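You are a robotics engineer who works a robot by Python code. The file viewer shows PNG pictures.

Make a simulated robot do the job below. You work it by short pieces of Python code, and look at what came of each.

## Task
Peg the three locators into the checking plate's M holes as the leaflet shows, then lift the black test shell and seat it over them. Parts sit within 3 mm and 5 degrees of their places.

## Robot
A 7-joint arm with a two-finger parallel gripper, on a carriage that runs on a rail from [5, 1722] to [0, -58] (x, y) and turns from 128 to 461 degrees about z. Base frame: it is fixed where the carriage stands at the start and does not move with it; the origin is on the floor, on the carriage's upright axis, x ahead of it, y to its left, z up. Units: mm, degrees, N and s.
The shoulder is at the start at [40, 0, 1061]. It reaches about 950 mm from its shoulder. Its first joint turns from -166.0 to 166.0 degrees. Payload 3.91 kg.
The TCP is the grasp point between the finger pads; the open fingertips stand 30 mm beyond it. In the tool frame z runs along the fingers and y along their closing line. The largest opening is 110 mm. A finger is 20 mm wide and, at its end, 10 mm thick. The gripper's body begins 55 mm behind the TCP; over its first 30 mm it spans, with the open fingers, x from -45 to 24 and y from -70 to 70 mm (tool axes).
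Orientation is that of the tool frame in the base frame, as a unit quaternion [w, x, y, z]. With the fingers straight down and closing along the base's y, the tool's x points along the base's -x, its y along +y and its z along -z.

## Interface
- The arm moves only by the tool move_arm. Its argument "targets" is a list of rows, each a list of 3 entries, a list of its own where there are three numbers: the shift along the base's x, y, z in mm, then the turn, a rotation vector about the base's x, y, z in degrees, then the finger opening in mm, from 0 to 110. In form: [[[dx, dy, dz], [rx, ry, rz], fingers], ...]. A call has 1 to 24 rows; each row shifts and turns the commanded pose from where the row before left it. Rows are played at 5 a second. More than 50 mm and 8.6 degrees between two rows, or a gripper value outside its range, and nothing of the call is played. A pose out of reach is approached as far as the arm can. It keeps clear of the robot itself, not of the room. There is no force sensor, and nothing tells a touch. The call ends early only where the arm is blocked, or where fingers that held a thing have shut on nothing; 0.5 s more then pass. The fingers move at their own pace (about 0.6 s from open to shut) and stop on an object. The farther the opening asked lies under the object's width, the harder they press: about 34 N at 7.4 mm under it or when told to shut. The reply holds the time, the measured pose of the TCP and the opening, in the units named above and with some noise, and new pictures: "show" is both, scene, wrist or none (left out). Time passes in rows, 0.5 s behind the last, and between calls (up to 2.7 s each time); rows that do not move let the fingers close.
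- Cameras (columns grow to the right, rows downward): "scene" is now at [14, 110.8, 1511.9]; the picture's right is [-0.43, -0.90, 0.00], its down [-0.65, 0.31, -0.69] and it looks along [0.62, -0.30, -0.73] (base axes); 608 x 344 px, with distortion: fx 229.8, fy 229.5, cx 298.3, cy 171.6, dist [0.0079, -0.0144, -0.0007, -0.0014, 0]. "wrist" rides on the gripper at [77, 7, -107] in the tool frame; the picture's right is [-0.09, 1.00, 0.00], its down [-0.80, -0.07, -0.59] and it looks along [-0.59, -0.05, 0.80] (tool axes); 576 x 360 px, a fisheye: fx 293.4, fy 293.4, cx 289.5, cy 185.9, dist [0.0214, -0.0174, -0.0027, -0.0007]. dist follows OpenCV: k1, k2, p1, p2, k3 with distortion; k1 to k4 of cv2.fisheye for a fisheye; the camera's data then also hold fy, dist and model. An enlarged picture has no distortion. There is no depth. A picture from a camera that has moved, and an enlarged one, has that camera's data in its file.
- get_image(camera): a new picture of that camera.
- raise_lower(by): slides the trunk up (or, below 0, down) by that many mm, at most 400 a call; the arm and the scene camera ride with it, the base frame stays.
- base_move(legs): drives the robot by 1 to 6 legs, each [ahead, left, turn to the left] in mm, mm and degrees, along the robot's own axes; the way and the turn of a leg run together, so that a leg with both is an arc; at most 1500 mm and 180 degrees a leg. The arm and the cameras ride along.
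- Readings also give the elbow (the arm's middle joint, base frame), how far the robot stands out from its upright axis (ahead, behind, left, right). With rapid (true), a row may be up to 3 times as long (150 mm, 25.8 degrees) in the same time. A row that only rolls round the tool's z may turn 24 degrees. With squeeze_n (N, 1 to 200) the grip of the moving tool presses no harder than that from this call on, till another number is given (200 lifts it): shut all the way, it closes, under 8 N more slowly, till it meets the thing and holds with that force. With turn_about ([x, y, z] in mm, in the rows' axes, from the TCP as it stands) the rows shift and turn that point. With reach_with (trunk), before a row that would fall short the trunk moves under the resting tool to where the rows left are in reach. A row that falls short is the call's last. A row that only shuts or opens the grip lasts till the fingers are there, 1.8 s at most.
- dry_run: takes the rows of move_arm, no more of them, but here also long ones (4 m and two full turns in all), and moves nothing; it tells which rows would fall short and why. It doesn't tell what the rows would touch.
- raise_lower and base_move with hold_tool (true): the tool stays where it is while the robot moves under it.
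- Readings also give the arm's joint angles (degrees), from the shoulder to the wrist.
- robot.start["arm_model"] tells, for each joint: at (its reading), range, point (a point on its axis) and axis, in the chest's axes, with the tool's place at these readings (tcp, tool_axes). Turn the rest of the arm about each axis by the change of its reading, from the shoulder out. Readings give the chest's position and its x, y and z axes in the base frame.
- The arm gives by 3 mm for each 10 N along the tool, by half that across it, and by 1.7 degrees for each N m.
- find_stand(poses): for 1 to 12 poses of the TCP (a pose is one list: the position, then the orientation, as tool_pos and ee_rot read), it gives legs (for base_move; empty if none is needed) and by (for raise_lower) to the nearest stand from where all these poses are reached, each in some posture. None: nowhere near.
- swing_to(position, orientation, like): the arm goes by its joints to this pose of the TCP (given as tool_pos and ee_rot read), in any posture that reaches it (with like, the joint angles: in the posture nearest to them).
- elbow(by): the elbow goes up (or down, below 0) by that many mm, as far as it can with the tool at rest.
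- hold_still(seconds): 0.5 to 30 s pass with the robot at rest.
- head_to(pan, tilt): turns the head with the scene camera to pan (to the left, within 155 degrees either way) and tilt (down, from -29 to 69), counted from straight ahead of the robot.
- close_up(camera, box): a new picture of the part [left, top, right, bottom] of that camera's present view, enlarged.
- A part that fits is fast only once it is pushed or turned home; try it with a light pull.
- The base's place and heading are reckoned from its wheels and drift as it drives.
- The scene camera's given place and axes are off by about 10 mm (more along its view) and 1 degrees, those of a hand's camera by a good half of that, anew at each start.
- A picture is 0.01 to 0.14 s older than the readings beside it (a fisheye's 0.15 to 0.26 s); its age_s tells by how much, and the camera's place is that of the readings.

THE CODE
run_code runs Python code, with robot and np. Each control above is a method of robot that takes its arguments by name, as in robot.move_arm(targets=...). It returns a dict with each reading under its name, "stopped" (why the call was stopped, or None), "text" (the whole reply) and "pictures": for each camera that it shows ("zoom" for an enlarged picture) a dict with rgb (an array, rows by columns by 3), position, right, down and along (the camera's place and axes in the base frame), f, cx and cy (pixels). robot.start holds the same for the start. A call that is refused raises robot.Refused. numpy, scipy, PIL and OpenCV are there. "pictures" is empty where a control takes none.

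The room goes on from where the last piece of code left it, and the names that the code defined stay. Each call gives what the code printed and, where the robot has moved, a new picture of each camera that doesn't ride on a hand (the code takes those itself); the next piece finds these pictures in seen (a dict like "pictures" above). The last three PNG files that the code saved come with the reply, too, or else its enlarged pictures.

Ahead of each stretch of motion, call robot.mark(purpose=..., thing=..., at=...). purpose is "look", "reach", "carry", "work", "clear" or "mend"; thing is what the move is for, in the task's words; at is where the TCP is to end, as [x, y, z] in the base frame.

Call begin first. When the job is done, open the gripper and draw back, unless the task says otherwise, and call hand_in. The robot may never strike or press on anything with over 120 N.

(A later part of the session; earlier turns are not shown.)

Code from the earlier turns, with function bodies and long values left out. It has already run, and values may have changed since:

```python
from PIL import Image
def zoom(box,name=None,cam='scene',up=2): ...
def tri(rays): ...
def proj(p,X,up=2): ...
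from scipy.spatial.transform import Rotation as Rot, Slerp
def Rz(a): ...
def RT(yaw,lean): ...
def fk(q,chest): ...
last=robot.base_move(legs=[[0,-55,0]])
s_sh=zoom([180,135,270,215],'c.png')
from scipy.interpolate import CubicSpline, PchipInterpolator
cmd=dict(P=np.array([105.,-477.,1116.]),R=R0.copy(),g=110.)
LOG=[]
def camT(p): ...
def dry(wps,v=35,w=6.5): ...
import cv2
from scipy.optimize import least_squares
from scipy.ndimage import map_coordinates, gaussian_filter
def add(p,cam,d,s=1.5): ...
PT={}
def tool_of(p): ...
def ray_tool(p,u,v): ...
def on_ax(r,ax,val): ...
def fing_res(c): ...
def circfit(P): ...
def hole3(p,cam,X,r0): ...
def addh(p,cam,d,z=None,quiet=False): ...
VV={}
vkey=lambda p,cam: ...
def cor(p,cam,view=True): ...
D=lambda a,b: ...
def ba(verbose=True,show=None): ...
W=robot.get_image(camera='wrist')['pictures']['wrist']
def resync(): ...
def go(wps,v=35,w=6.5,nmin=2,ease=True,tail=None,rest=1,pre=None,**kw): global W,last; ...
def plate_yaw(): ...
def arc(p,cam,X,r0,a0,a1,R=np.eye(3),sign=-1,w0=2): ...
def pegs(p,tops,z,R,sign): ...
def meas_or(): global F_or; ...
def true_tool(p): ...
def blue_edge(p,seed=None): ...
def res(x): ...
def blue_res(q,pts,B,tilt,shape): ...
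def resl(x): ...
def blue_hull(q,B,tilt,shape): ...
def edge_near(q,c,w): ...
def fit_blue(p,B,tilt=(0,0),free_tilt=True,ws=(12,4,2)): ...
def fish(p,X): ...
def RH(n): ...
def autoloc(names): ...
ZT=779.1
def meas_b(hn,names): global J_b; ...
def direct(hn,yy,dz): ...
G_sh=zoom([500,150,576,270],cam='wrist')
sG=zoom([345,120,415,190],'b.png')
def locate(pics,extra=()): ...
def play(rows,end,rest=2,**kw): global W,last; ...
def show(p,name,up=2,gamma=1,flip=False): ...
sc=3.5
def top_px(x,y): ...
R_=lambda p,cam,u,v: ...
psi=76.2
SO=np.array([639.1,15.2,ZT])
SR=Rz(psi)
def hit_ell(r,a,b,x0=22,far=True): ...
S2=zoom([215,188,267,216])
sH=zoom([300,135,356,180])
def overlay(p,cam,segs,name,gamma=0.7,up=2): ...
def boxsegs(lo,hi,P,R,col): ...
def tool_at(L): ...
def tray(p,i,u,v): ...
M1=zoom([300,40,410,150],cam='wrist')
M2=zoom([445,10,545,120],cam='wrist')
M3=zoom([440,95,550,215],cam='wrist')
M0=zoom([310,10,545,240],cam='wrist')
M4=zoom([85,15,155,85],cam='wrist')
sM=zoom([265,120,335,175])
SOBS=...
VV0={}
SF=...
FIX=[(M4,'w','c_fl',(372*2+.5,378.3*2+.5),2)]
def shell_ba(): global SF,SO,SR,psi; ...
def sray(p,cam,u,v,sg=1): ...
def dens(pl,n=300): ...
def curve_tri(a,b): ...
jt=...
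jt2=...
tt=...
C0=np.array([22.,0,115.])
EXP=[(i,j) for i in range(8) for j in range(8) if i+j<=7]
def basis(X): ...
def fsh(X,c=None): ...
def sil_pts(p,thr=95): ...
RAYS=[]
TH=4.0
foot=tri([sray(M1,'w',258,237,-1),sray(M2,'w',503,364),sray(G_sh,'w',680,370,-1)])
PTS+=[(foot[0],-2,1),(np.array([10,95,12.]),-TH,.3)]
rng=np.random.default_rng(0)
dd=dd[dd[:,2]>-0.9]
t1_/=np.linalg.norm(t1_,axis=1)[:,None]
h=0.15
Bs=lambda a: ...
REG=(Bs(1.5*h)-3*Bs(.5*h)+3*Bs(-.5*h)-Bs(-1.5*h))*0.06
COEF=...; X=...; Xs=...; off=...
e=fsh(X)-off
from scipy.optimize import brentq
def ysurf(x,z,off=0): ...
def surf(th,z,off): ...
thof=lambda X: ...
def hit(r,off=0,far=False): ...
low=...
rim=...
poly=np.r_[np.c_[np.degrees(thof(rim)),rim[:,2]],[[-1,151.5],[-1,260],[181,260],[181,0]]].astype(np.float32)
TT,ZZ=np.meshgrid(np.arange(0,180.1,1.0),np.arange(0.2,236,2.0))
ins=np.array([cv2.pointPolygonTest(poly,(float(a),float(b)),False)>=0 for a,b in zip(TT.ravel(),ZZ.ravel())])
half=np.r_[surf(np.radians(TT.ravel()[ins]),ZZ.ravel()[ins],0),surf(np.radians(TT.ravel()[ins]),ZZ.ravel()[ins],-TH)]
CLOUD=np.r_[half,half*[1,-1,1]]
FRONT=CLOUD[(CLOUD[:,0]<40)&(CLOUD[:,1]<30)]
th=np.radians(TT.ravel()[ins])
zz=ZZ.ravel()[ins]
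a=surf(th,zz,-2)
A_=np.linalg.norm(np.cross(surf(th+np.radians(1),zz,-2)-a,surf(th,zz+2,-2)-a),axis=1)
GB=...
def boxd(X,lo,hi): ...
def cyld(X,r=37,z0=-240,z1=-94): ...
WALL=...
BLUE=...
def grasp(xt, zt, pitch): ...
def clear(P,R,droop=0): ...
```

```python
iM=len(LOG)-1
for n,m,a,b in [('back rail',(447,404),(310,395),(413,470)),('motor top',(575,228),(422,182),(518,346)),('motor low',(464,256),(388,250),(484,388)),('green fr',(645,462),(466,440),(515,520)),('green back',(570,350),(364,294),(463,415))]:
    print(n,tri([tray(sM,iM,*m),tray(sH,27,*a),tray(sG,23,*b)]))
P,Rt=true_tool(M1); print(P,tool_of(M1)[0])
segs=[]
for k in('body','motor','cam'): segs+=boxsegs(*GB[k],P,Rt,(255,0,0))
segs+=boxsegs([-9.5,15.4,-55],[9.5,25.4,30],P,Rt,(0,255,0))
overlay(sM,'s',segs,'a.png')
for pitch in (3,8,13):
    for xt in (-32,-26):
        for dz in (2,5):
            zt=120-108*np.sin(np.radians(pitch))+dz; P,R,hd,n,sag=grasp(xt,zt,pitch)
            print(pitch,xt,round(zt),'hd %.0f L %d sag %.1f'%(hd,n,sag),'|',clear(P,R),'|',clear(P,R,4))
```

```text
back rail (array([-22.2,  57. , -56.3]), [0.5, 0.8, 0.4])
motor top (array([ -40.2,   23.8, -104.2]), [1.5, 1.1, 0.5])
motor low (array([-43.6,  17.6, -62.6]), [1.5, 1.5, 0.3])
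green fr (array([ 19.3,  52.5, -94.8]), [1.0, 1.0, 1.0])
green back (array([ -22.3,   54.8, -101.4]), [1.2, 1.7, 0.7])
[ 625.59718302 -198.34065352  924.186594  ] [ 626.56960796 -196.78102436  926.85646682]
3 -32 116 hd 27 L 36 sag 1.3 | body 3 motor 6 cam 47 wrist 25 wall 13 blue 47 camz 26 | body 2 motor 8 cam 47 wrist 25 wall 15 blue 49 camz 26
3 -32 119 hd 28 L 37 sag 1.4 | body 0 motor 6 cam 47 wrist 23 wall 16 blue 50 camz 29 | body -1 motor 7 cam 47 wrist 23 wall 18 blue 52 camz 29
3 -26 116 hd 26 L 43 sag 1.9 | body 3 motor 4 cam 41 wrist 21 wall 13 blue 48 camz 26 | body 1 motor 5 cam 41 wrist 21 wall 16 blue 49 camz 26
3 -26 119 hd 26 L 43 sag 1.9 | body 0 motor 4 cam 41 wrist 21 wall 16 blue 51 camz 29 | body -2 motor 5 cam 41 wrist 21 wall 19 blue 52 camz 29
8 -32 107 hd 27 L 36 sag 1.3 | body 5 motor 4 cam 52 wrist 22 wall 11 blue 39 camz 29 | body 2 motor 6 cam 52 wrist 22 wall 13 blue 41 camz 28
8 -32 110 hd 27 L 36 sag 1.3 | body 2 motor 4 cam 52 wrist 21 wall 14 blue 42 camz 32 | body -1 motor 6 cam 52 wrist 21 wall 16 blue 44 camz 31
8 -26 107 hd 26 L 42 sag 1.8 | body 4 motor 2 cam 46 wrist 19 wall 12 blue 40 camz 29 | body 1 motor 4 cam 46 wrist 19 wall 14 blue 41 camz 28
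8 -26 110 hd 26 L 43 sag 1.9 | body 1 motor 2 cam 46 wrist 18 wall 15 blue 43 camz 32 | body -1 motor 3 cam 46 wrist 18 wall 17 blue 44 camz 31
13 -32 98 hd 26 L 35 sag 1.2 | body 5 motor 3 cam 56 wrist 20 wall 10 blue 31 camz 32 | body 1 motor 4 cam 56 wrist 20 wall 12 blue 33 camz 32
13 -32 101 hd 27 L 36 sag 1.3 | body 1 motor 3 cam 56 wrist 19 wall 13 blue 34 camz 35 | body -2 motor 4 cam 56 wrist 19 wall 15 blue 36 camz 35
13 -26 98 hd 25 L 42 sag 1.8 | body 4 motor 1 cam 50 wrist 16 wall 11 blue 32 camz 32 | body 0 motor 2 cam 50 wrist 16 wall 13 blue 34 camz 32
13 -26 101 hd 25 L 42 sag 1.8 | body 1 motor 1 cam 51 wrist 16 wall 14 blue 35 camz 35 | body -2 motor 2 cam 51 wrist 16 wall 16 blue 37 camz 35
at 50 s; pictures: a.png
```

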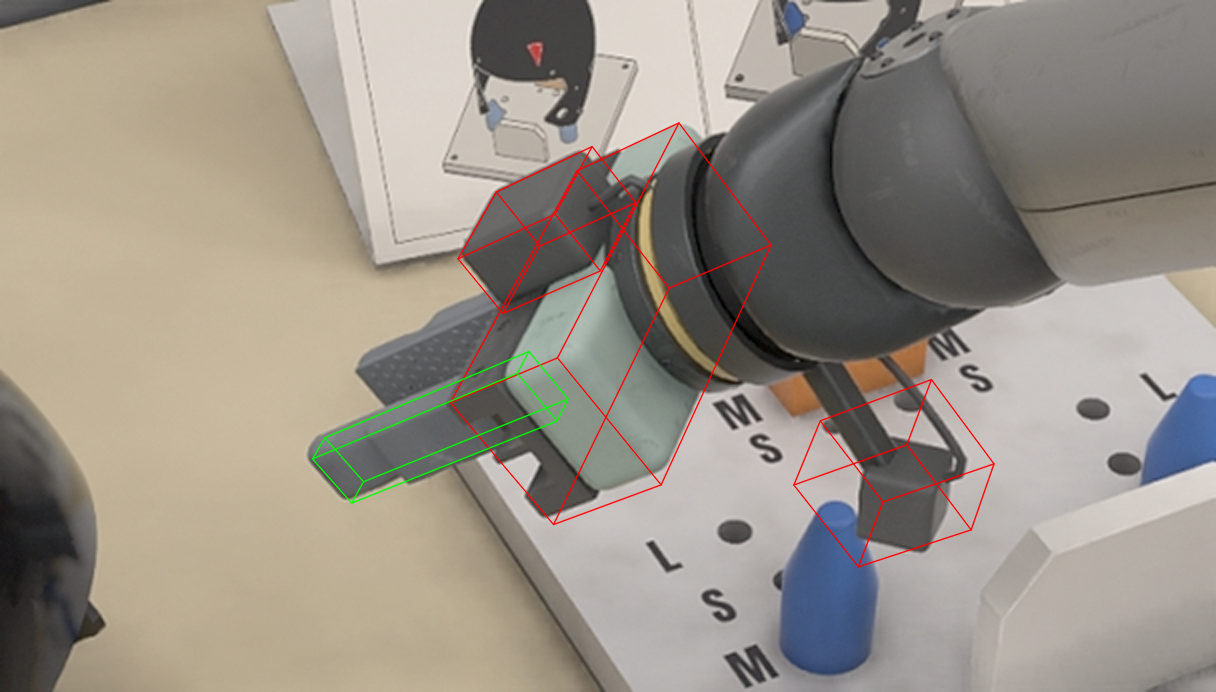

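```python
Pg_s,Rg_s,hd,n,sag=grasp(-28,110.5,6); print(Pg_s,hd,n,sag,clear(Pg_s,Rg_s))
Pg=SO+SR@Pg_s; Rg=SR@Rg_s; PC=np.mean([PT[k] for k in ['c_nl','c_nr','c_fl','c_fr']],0); yp=plate_yaw()
Pf=PC+Rz(yp)@Pg_s; Rf=Rz(yp)@Rg_s; print(Pg,Pf)
for b in (15,30,45,60): print(b,clear(Pg_s-b*Rg_s[:,2],Rg_s))
pre=Pg-55*Rg[:,2]
dry([(pre,Rg,26),(Pg,Rg,26),(Pg+[0,0,110],Rg,26),(Pf+[0,0,90],Rf,26),(Pf,Rf,26)],v=60,w=12)
off=np.array([-1.5,-1.5,0.5])
robot.mark(purpose='reach',thing='black test shell',at=Pg.round(0).tolist())
go([(pre-off-30*Rg[:,2]+[0,0,4],RT(psi-hd,78),27),(pre-off,Rg,26)],v=25,w=6,rest=2)
show(W,'a.png',gamma=0.5)
N1=zoom([220,20,400,230],cam='wrist'); show(N1,'b.png',gamma=0.5)
sN=zoom([225,140,310,215]); show(sN,'c.png',gamma=0.6)
```

```text
[-55.12249509 -92.02215987 113.6358539 ] 26.22942600100365 40 1.6241209533659653 body 4 motor 4 cam 46 wrist 21 wall 12 blue 43 camz 28
[716.32775263 -58.8575607  892.7358539 ] [ 573.43147471 -483.40642946  915.52232719]
15 body 5 motor 13 cam 61 wrist 33 wall 13 blue 43 camz 29
30 body 6 motor 23 cam 76 wrist 45 wall 15 blue 44 camz 31
45 body 13 motor 34 cam 91 wrist 58 wall 19 blue 46 camz 32
60 body 26 motor 47 cam 106 wrist 71 wall 27 blue 53 camz 34
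17 every row is in reach
10 rows; stopped: None | pos [ 681.3 -100.5  900.6] err [-1.2 -1.4  2.6] rot err [ 0.23  0.11 -0.19] g 27.4 q [65.2, 91.5, 71.2, 93.4, 26.8, 24.0, -123.9] chest [-0.4, -56.3, 1060.3]
at 52 s; pictures: scene, a.png, b.png, c.png
```

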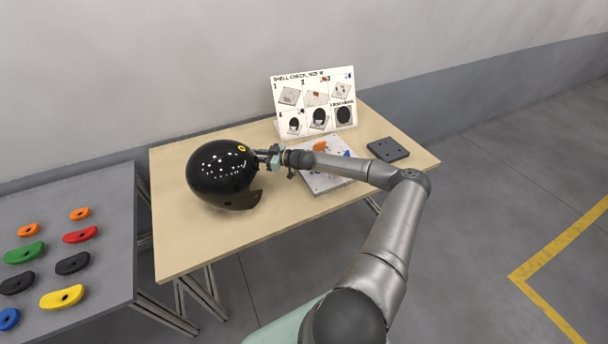

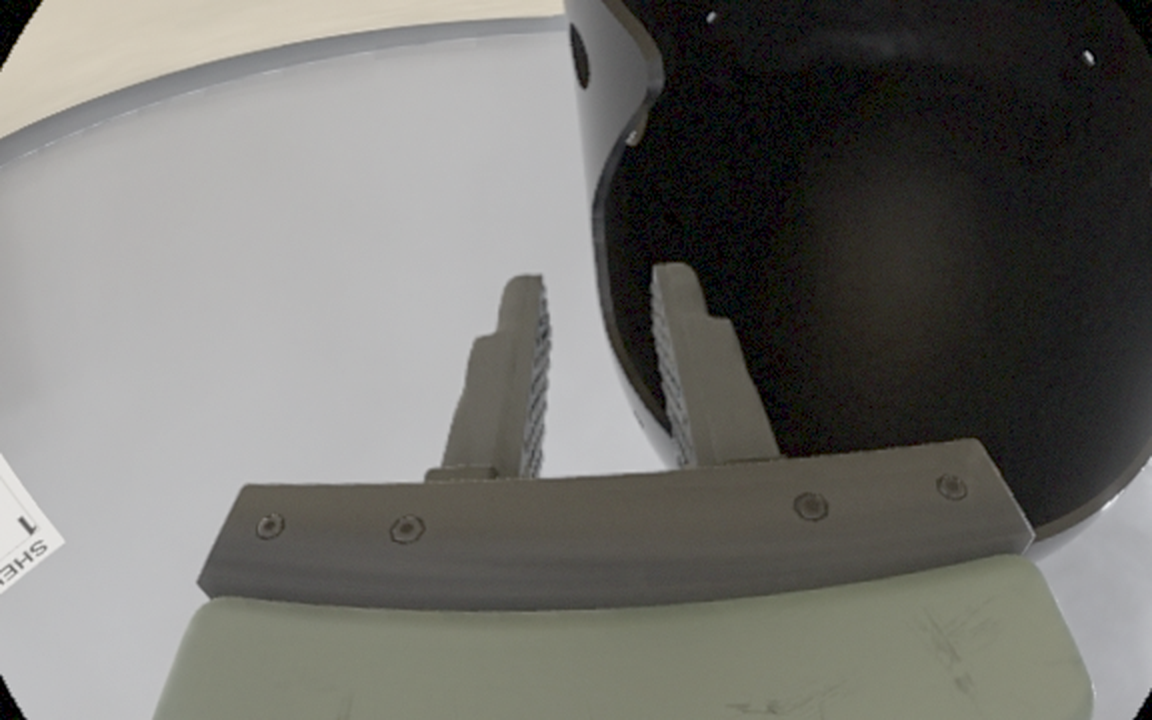

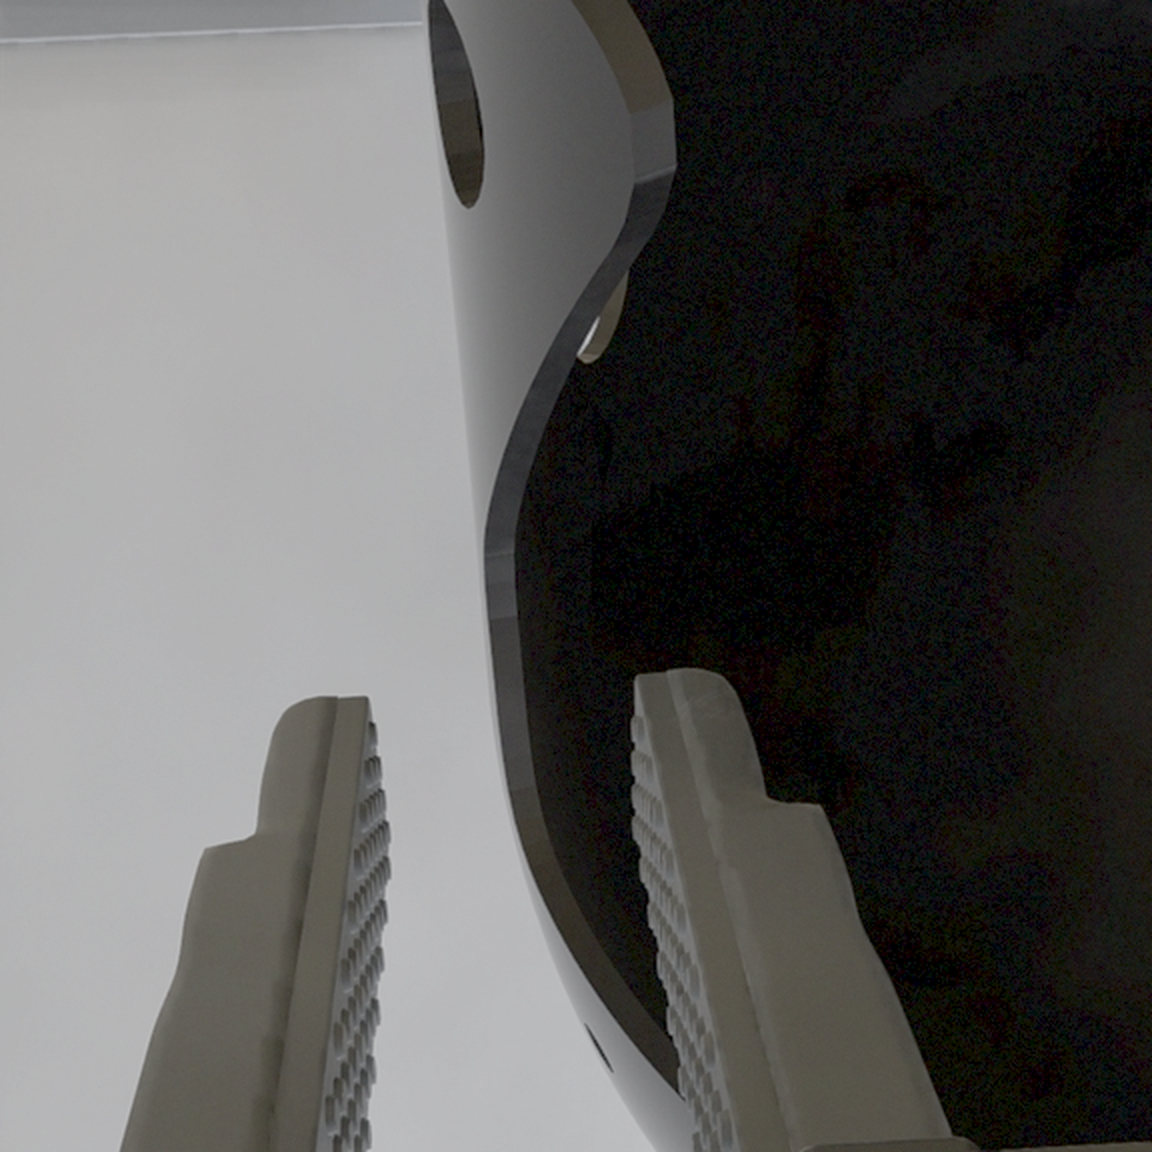

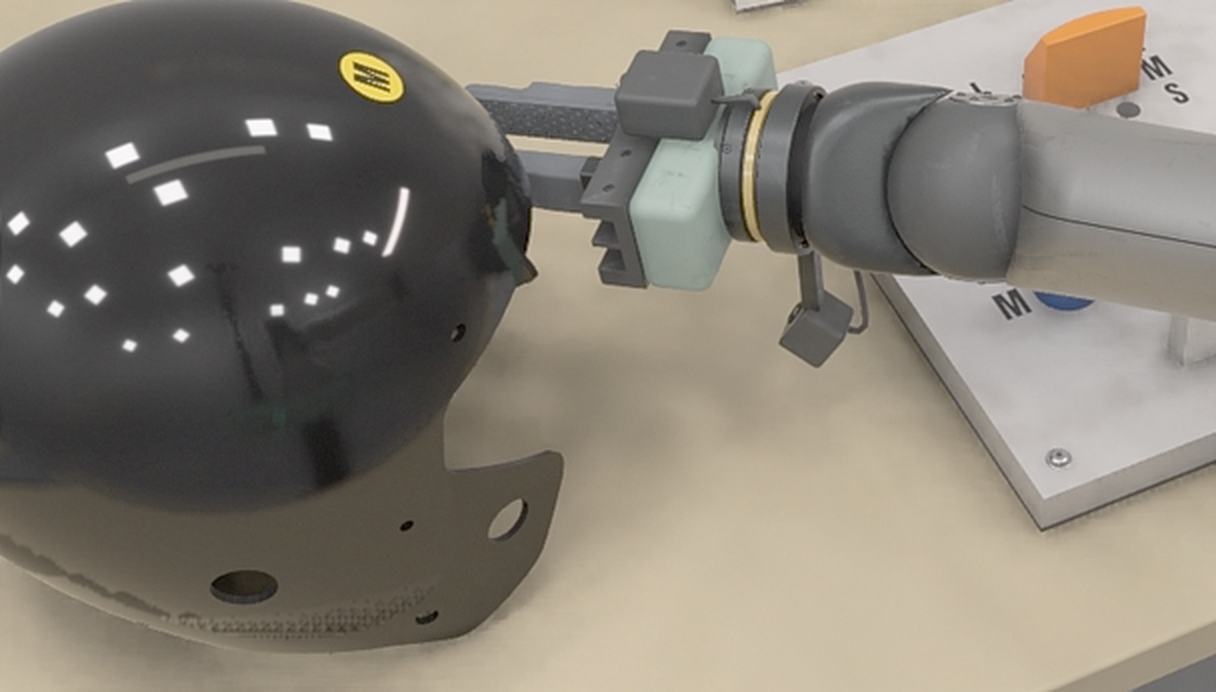

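```python
CH=np.array([-.4,-56.3,1060.3])
def segd(X,a,b):
    t=np.clip((X-a)@(b-a)/((b-a)@(b-a)),0,1); return np.linalg.norm(X-(a+t[:,None]*(b-a)),axis=1).min()
_,_,J=fk(last['joint angles'],CH); print(last['elbow'],J[5].round(),'wall',segd(WALL+PC,J[3],J[5]),'blue',segd(BLUE+PC,J[3],J[5]))
N2=zoom([330,0,400,60],cam='wrist'); N3=zoom([505,0,576,70],cam='wrist'); N4=zoom([480,200,576,290],cam='wrist')
def shsegs(O,R,col=(0,255,0)):
    s=[(rim@R.T+O,col),((rim*[1,-1,1])@R.T+O,col)]
    for k in SF:
        for sg in(1,-1): s.append((O+R@(SF[k]*[1,sg,1]),(255,0,0)))
    return s
def vis(p,cam,segs):
    q=cor(p,cam); out=[]
    for X,c in segs:
        X=np.atleast_2d(X); X=X[(X-q['position'])@q['along']>25]
        if len(X): out.append((X,c))
    return out
overlay(N1,'w',vis(N1,'w',shsegs(SO,SR)),'a.png',gamma=0.5)
ims=[overlay(p,'w',vis(p,'w',shsegs(SO,SR)),None,gamma=0.5,up=1) for p in (N2,N3,N4)]
Image.fromarray(np.hstack(ims)).save('b.png')
P,Rt=tool_of(W); segs=[]
for k in('body','motor'): segs+=boxsegs(*GB[k],P,Rt,(255,0,0))
overlay(sN,'s',segs+shsegs(SO,SR),'c.png')
```

```text
[231.3, -384.9, 1038.2] [ 548. -254.  921.] wall 96.94995370345315 blue 90.97678651005657
at 52 s; pictures: a.png, b.png, c.png
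```

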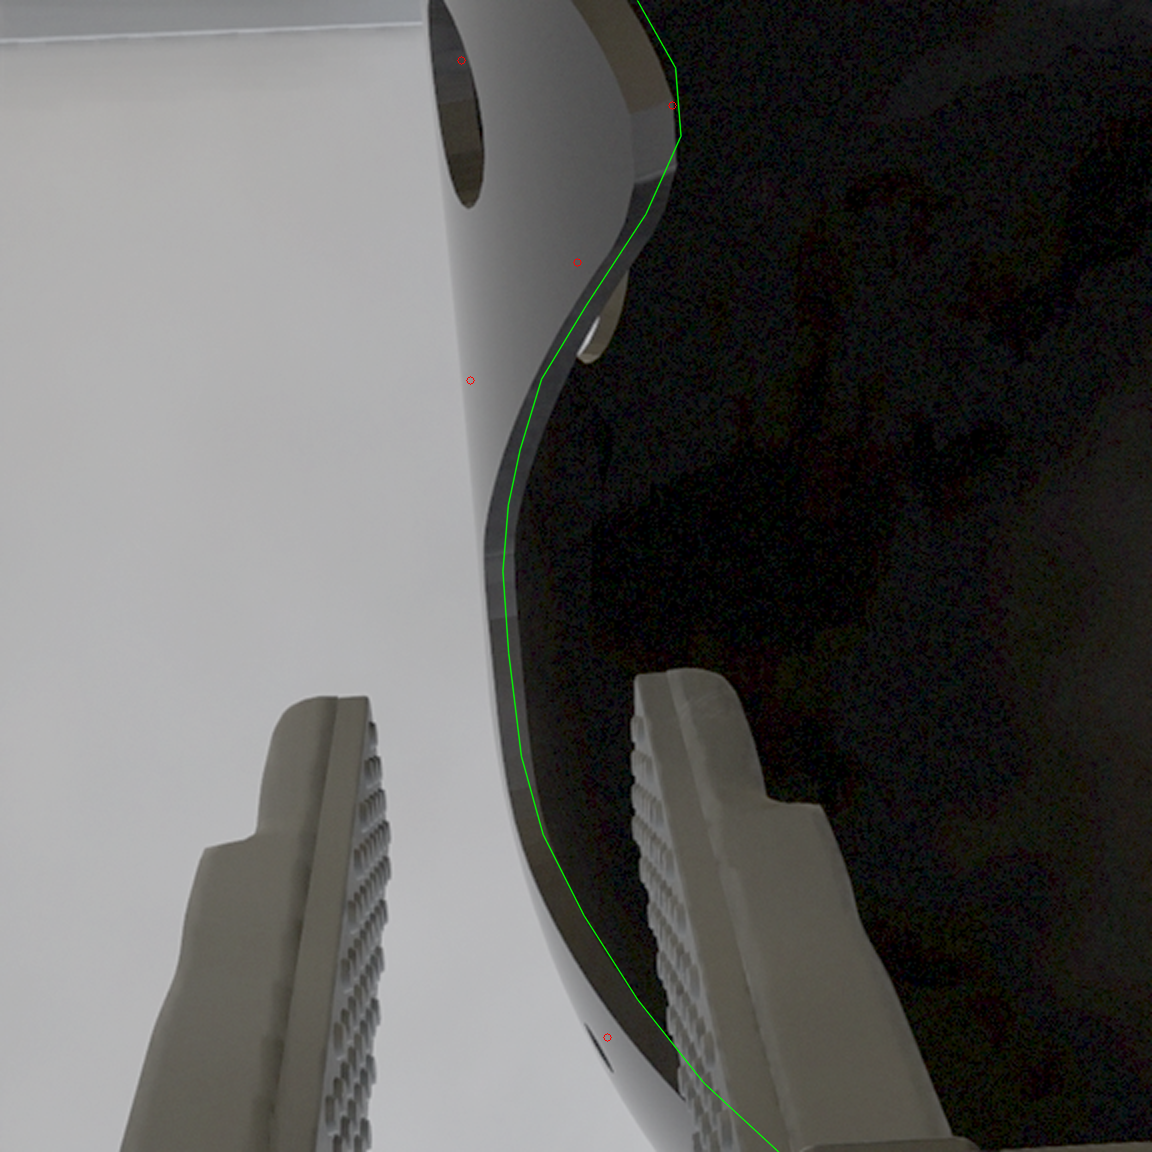

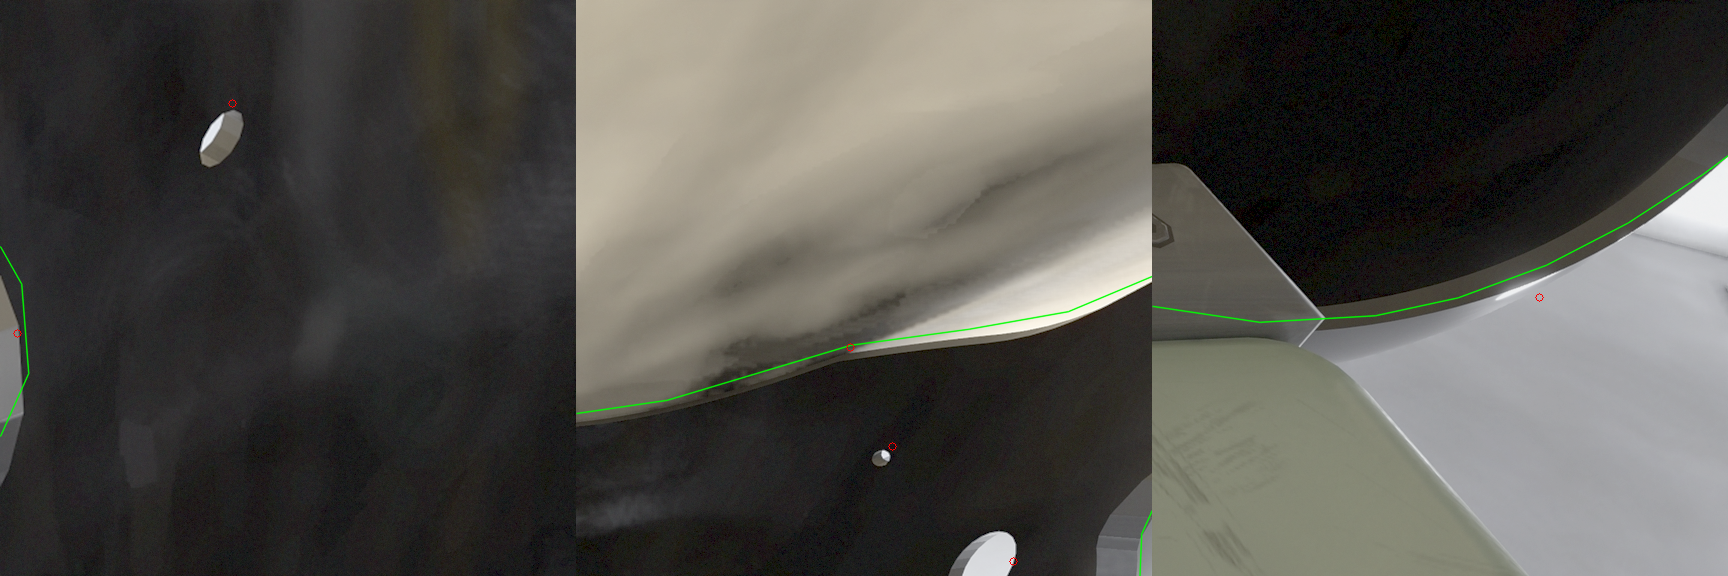

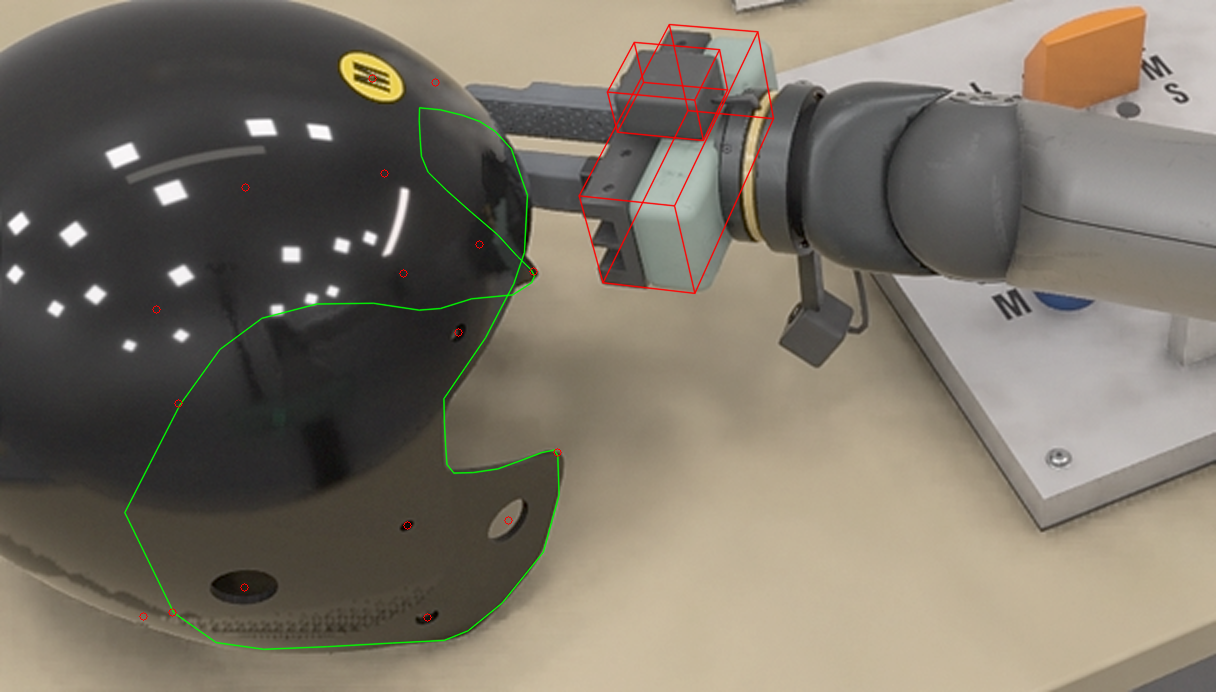

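```python
u2=lambda u,v:(2*u+.5,2*v+.5)
N5=zoom([260,0,350,80],cam='wrist'); show(N5,'a.png',gamma=0.5)
SOBS+=[('jh',-1,N1,'w',457,98,3),('bh',-1,N1,'w',599,1047,2),('rh',-1,N2,'w',*u2(221.5,138.5),2),('rh',1,N3,'w',*u2(881.5-576,458),1.5),('tip',-1,N1,'w',654,143,10),('kink',1,N3,'w',*u2(846-576,359),10)]
shell_ba()
P,Rt=true_tool(N1); Pg=SO+SR@Pg_s; Rg=SR@Rg_s
print(P,cmd['P'],Rg.T@(Pg-P),Rot.from_matrix(Rg@Rt.T).as_rotvec(degrees=True))
```

```text
cost 46.7 [640.4  16.9 779.1] 76.09 [0.51 0.4  0.07]
bh [-75.3  71.6 154.8] [0.  0.2 0.5]
ear [ 18.4 111.4  77.3] [1.4 5.8 7.3]
h1 [-43.6  99.8  83.7] [0.5 0.2 0.5]
h2 [-41.7  98.6  22.4] [0.8 6.4 8.5]
jh [-79.4  79.8  51.5] [0.5 0.2 0.4]
kink [64.2 58.5  0.6] [2.4 0.7 0.5]
rh [64.2 84.4 36.1] [1.1 0.3 0.5]
st [-58.5  -0.  220.2] [0.4 1.  0.6]
tip [-101.9   52.8   55.9] [0.9 0.4 0.6]
w [ 529.7 -286.3  932.3] [-0.61 -2.78 -1.68 -0.03 -0.02  0.  ]
w [ 335.6 -462.6  969.4] [-0.   -0.58  0.24 -0.06 -0.02 -0.03]
w [ 466.3 -336.5  936.9] [0.93 0.25 0.46 0.02 0.   0.05]
w [ 467.4 -336.6  913.3] [-0.48  0.47  0.41 -0.   -0.01  0.01]
w [ 601.7 -182.9  835. ] [ 0.39 -1.44 -2.81  0.02  0.04 -0.03]
[('tip', -1, array([-2.3, -1.5])), ('tip', 1, array([1.7, 2.9]))]
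[ 679.68282587 -101.29669257  897.91189001] [682.52771368 -99.14099637 897.98491938] [-0.73117816 -0.6509731  56.47465404] [-0.18094842 -0.08716965  0.22977449]
at 52 s; pictures: a.png
```

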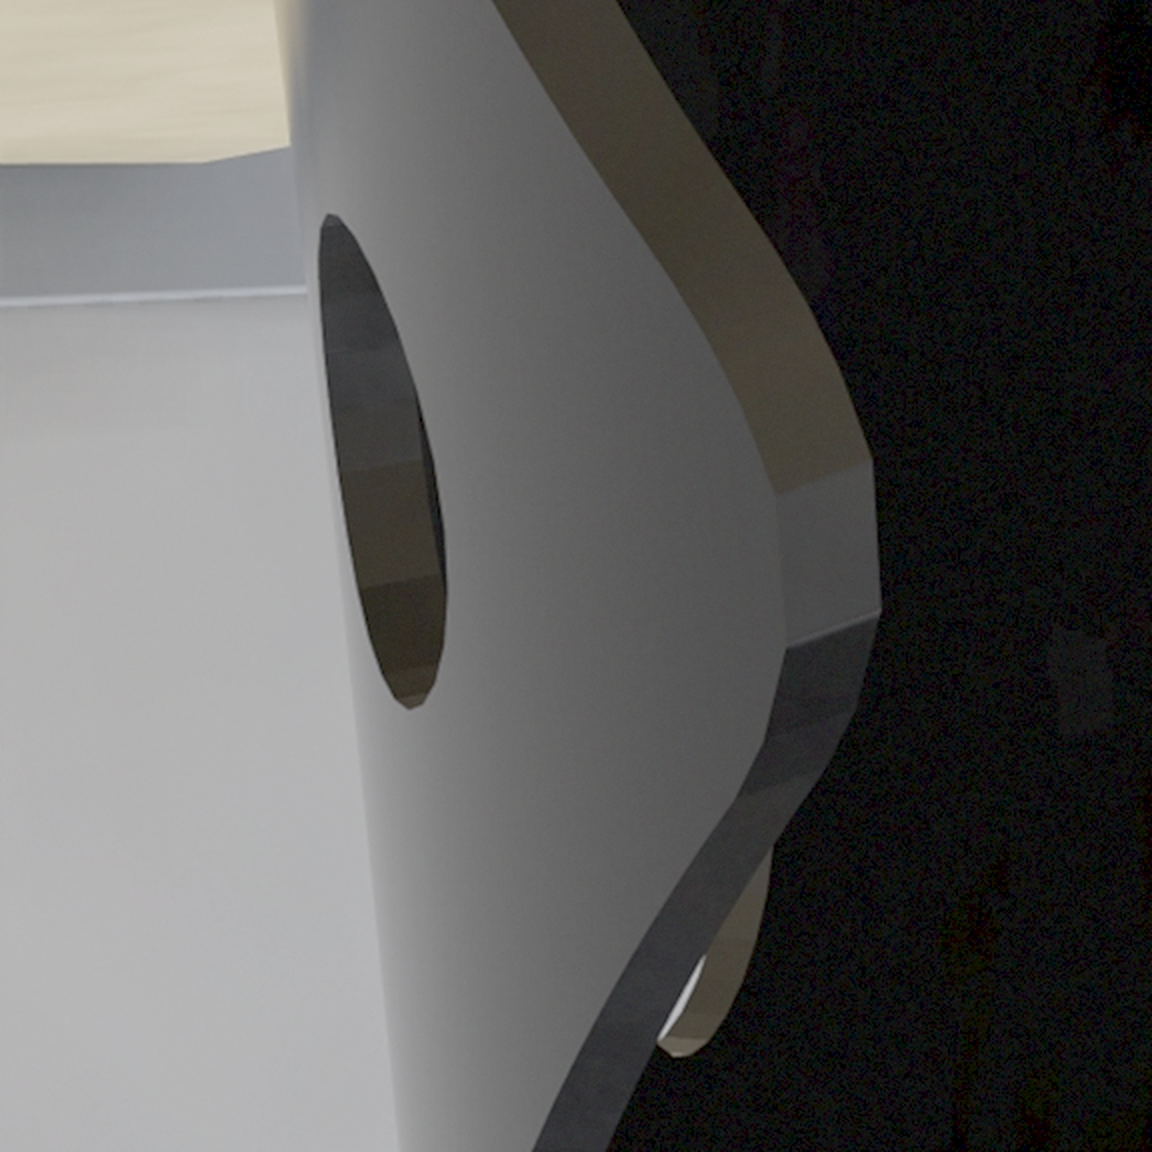

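```python
cmd['P']=P.copy(); cmd['R']=Rt.copy()
robot.mark(purpose='reach',thing='black test shell',at=Pg.round(0).tolist())
go([(Pg,Rg,16)],v=16,rest=2)
WO=W; show(W,'a.png',gamma=0.5)
O1=zoom([230,0,430,200],cam='wrist'); O3=zoom([490,0,576,90],cam='wrist'); O2=zoom([330,0,400,60],cam='wrist')
Image.fromarray(np.hstack([overlay(p,'w',vis(p,'w',shsegs(SO,SR)),None,gamma=0.5,up=1) for p in (O1,O2,O3)])).save('b.png')
sO=zoom([205,138,295,215]); show(sO,'c.png',gamma=0.6)
```

```text
8 rows; stopped: None | pos [717.8 -57.4 893.8] err [1.3 1.4 1.1] rot err [-0.06 -0.44 -0.08] g 16.5 q [57.8, 94.0, 72.8, 87.8, 26.6, 21.5, -124.2] chest [-0.4, -56.3, 1060.3]
at 53 s; pictures: scene, a.png, b.png, c.png
```

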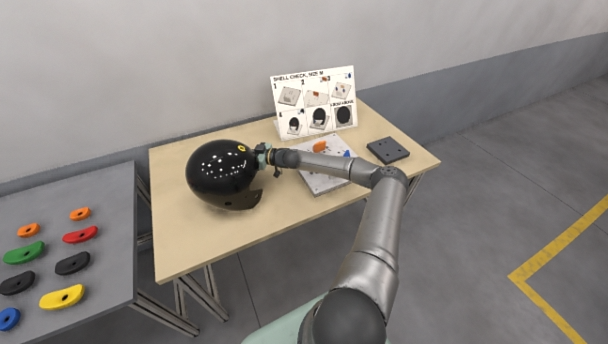

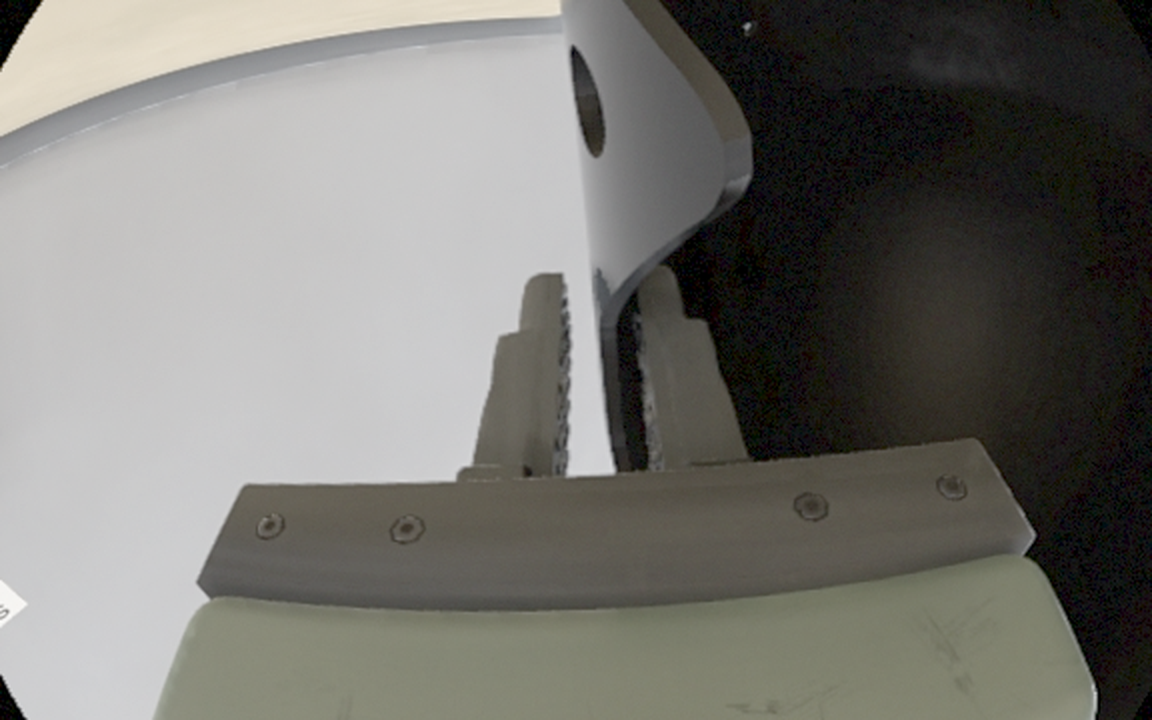

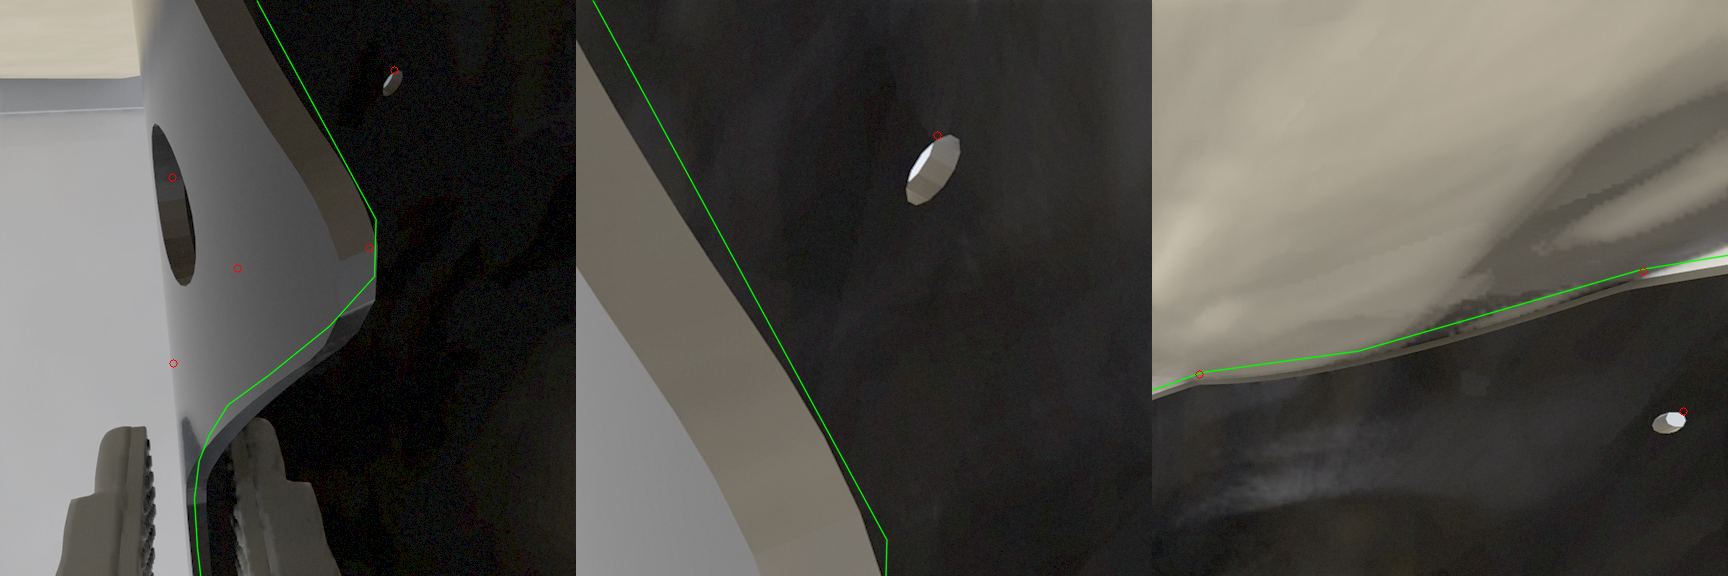

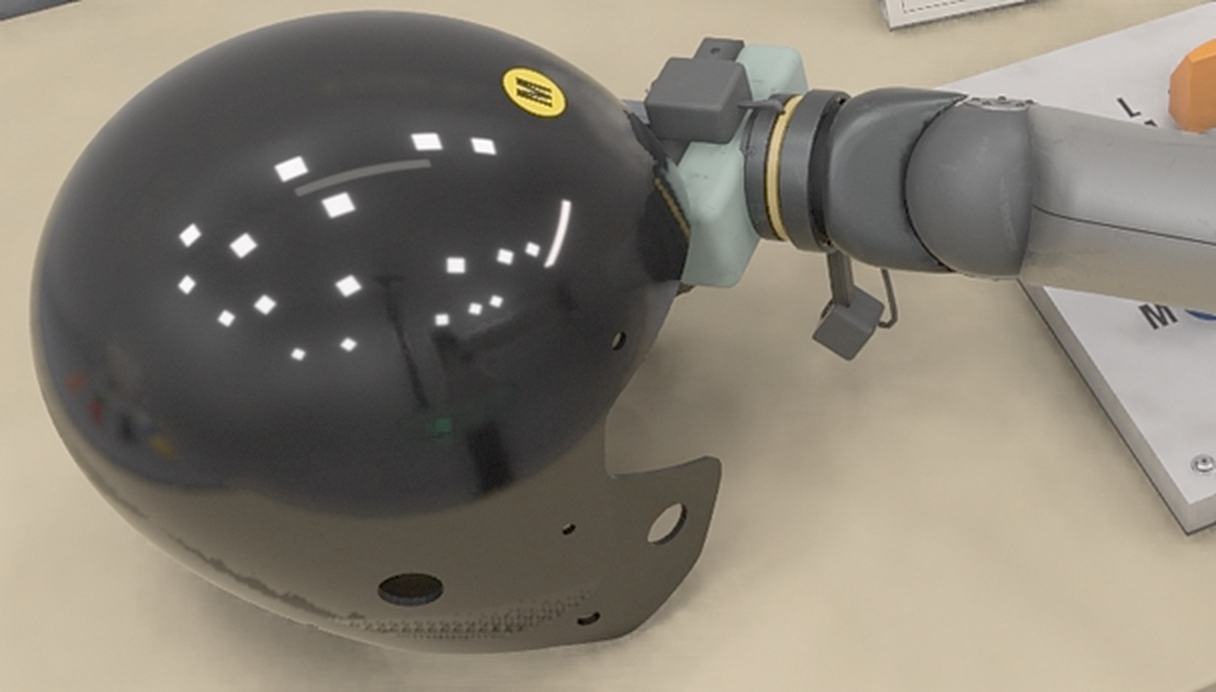

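```python
O5=zoom([275,10,390,125],cam='wrist'); show(O5,'a.png',gamma=0.5)
SF.update(t_ol=np.array([-104,54,53.]),t_il=np.array([-101,52,53.]),t_oh=np.array([-104,54,58.]),t_ih=np.array([-101,52,58.]))
SOBS+=[('t_ol',-1,N5,'w',777,494,3),('t_il',-1,N5,'w',872,459,3),('t_oh',-1,N5,'w',787,648,3),('t_ih',-1,N5,'w',880,610,3),('jh',-1,N5,'w',383,461,8),
('t_ol',-1,O1,'w',*u2(339,261),3),('t_il',-1,O1,'w',*u2(376,240),3),('t_oh',-1,O1,'w',*u2(338,318),3),('t_ih',-1,O1,'w',*u2(375,299),3),('jh',-1,O1,'w',*u2(174,204.5),5),
('t_oh',-1,M1,'w',433,514,2),('t_ih',-1,M1,'w',464,510,2),
('rh',-1,O2,'w',*u2(933-576,169.5),2),('rh',1,O3,'w',*u2(1669-1152,423),1.5),('kink',-1,O3,'w',*u2(1198-1152,383),10),('kink',1,O3,'w',*u2(1632-1152,284),10)]
shell_ba()
P,Rt=true_tool(O1); Ps=SR.T@(P-SO); Rs=SR.T@Rt; print(Ps,Rg_s.T@(Pg_s-Ps),clear(Ps,Rs),P-cmd['P'])
```

```text
cost 56.2 [640.3  16.9 779.1] 76.11 [0.47 0.39 0.06]
bh [-75.3  71.7 154.9] [0.  0.2 0.4]
ear [ 18.4 111.1  77.1] [1.4 5.7 7.3]
h1 [-43.6  99.8  83.8] [0.5 0.2 0.4]
h2 [-41.7  98.4  22.2] [0.8 6.3 8.4]
jh [-79.5  79.8  51.6] [0.4 0.2 0.4]
kink [63.9 58.5  0.5] [2.1 0.7 0.5]
rh [64.4 84.4 36.1] [0.9 0.3 0.4]
st [-58.5  -0.  220.2] [0.4 1.  0.5]
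t_ih [-101.4   51.8   57.1] [0.6 0.2 0.4]
t_il [-100.5   52.3   53.1] [1.  0.3 0.4]
t_oh [-104.4   53.8   57.9] [0.6 0.2 0.4]
t_ol [-104.8   53.8   53.8] [1.  0.4 0.4]
tip [-101.9   52.9   56. ] [0.9 0.4 0.6]
w [ 529.7 -286.3  932.3] [-0.62 -2.73 -1.77 -0.04 -0.01  0.01]
w [ 335.6 -462.6  969.4] [ 0.03 -0.54  0.2  -0.06 -0.02 -0.03]
w [ 466.3 -336.5  936.9] [1.   0.26 0.38 0.02 0.01 0.05]
w [ 467.4 -336.6  913.3] [-0.4   0.49  0.31 -0.   -0.01  0.01]
w [ 601.7 -182.9  835. ] [ 0.26 -1.43 -2.76  0.02  0.07 -0.01]
w [ 639.  -140.3  827.9] [ 0.   -1.68 -2.42 -0.01 -0.05 -0.06]
[('tip', -1, array([-2.4, -1.5])), ('tip', 1, array([1.6, 2.9]))]
[-54.57127935 -92.3866447  112.05153564] [-1.50711577  0.08333543 -0.8175632 ] body 6 motor 3 cam 45 wrist 21 wall 10 blue 41 camz 25 [ 0.43559265  0.50339634 -1.58431826]
at 53 s; pictures: a.png
```

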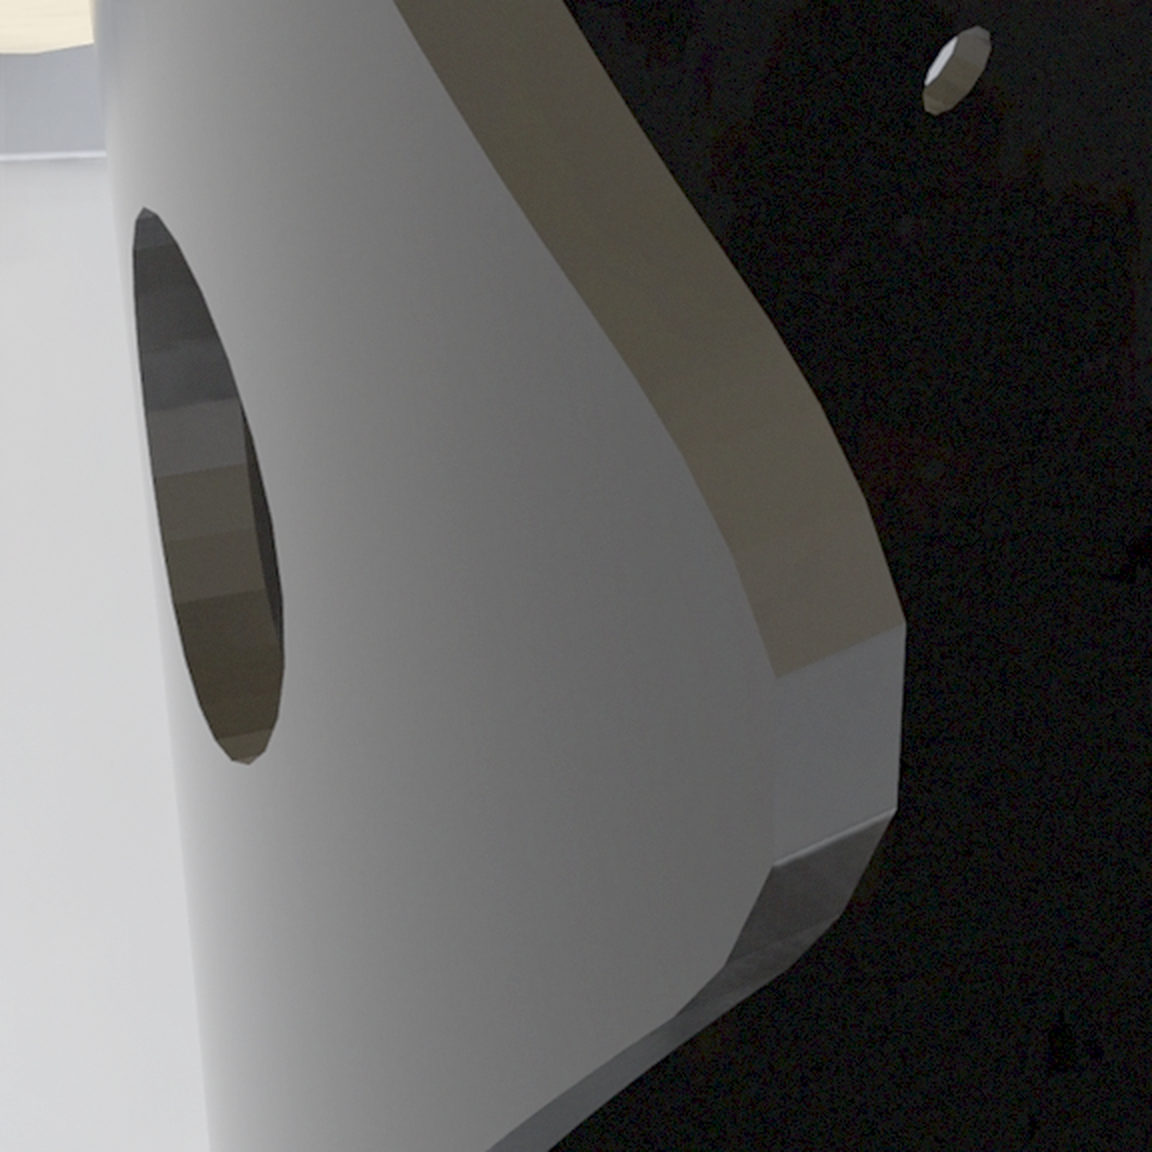

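```python
go([(cmd['P']+[0,0,1.5],cmd['R'],12)],nmin=1,ease=False,tail=[0],rest=1)
ax_c=SR@np.array([0.85,-0.53,0])
def rotv(ax,deg): return Rot.from_rotvec(np.radians(deg)*np.asarray(ax)/np.linalg.norm(ax)).as_matrix()
robot.mark(purpose='carry',thing='black test shell',at=Pf.round(0).tolist())
go([(cmd['P']+[0,0,32],rotv(ax_c,3)@cmd['R'],0)],v=7,rest=2)
show(W,'a.png',gamma=0.5)
Q5=zoom([255,0,385,125],cam='wrist'); show(Q5,'b.png',gamma=0.5); Q3=zoom([490,0,576,90],cam='wrist')
sQ=zoom([200,130,295,215]); show(sQ,'c.png',gamma=0.6)
```

```text
3 rows; stopped: None | pos [718.4 -56.2 893.9] err [ 2.   2.5 -0.3] rot err [-1.12 -1.06 -0.01] g 6.7 q [57.8, 93.7, 73.0, 88.1, 26.1, 20.9, -124.8] chest [-0.1, -56.3, 1060.2]
9 rows; stopped: None | pos [718.6 -57.1 929. ] err [2.1 1.6 2.8] rot err [-0.34 -0.32 -0.14] g 6.9 q [58.0, 89.8, 73.5, 89.4, 28.6, 21.3, -119.3] chest [-0.1, -56.3, 1060.2]
at 57 s; pictures: scene, a.png, b.png, c.png
```

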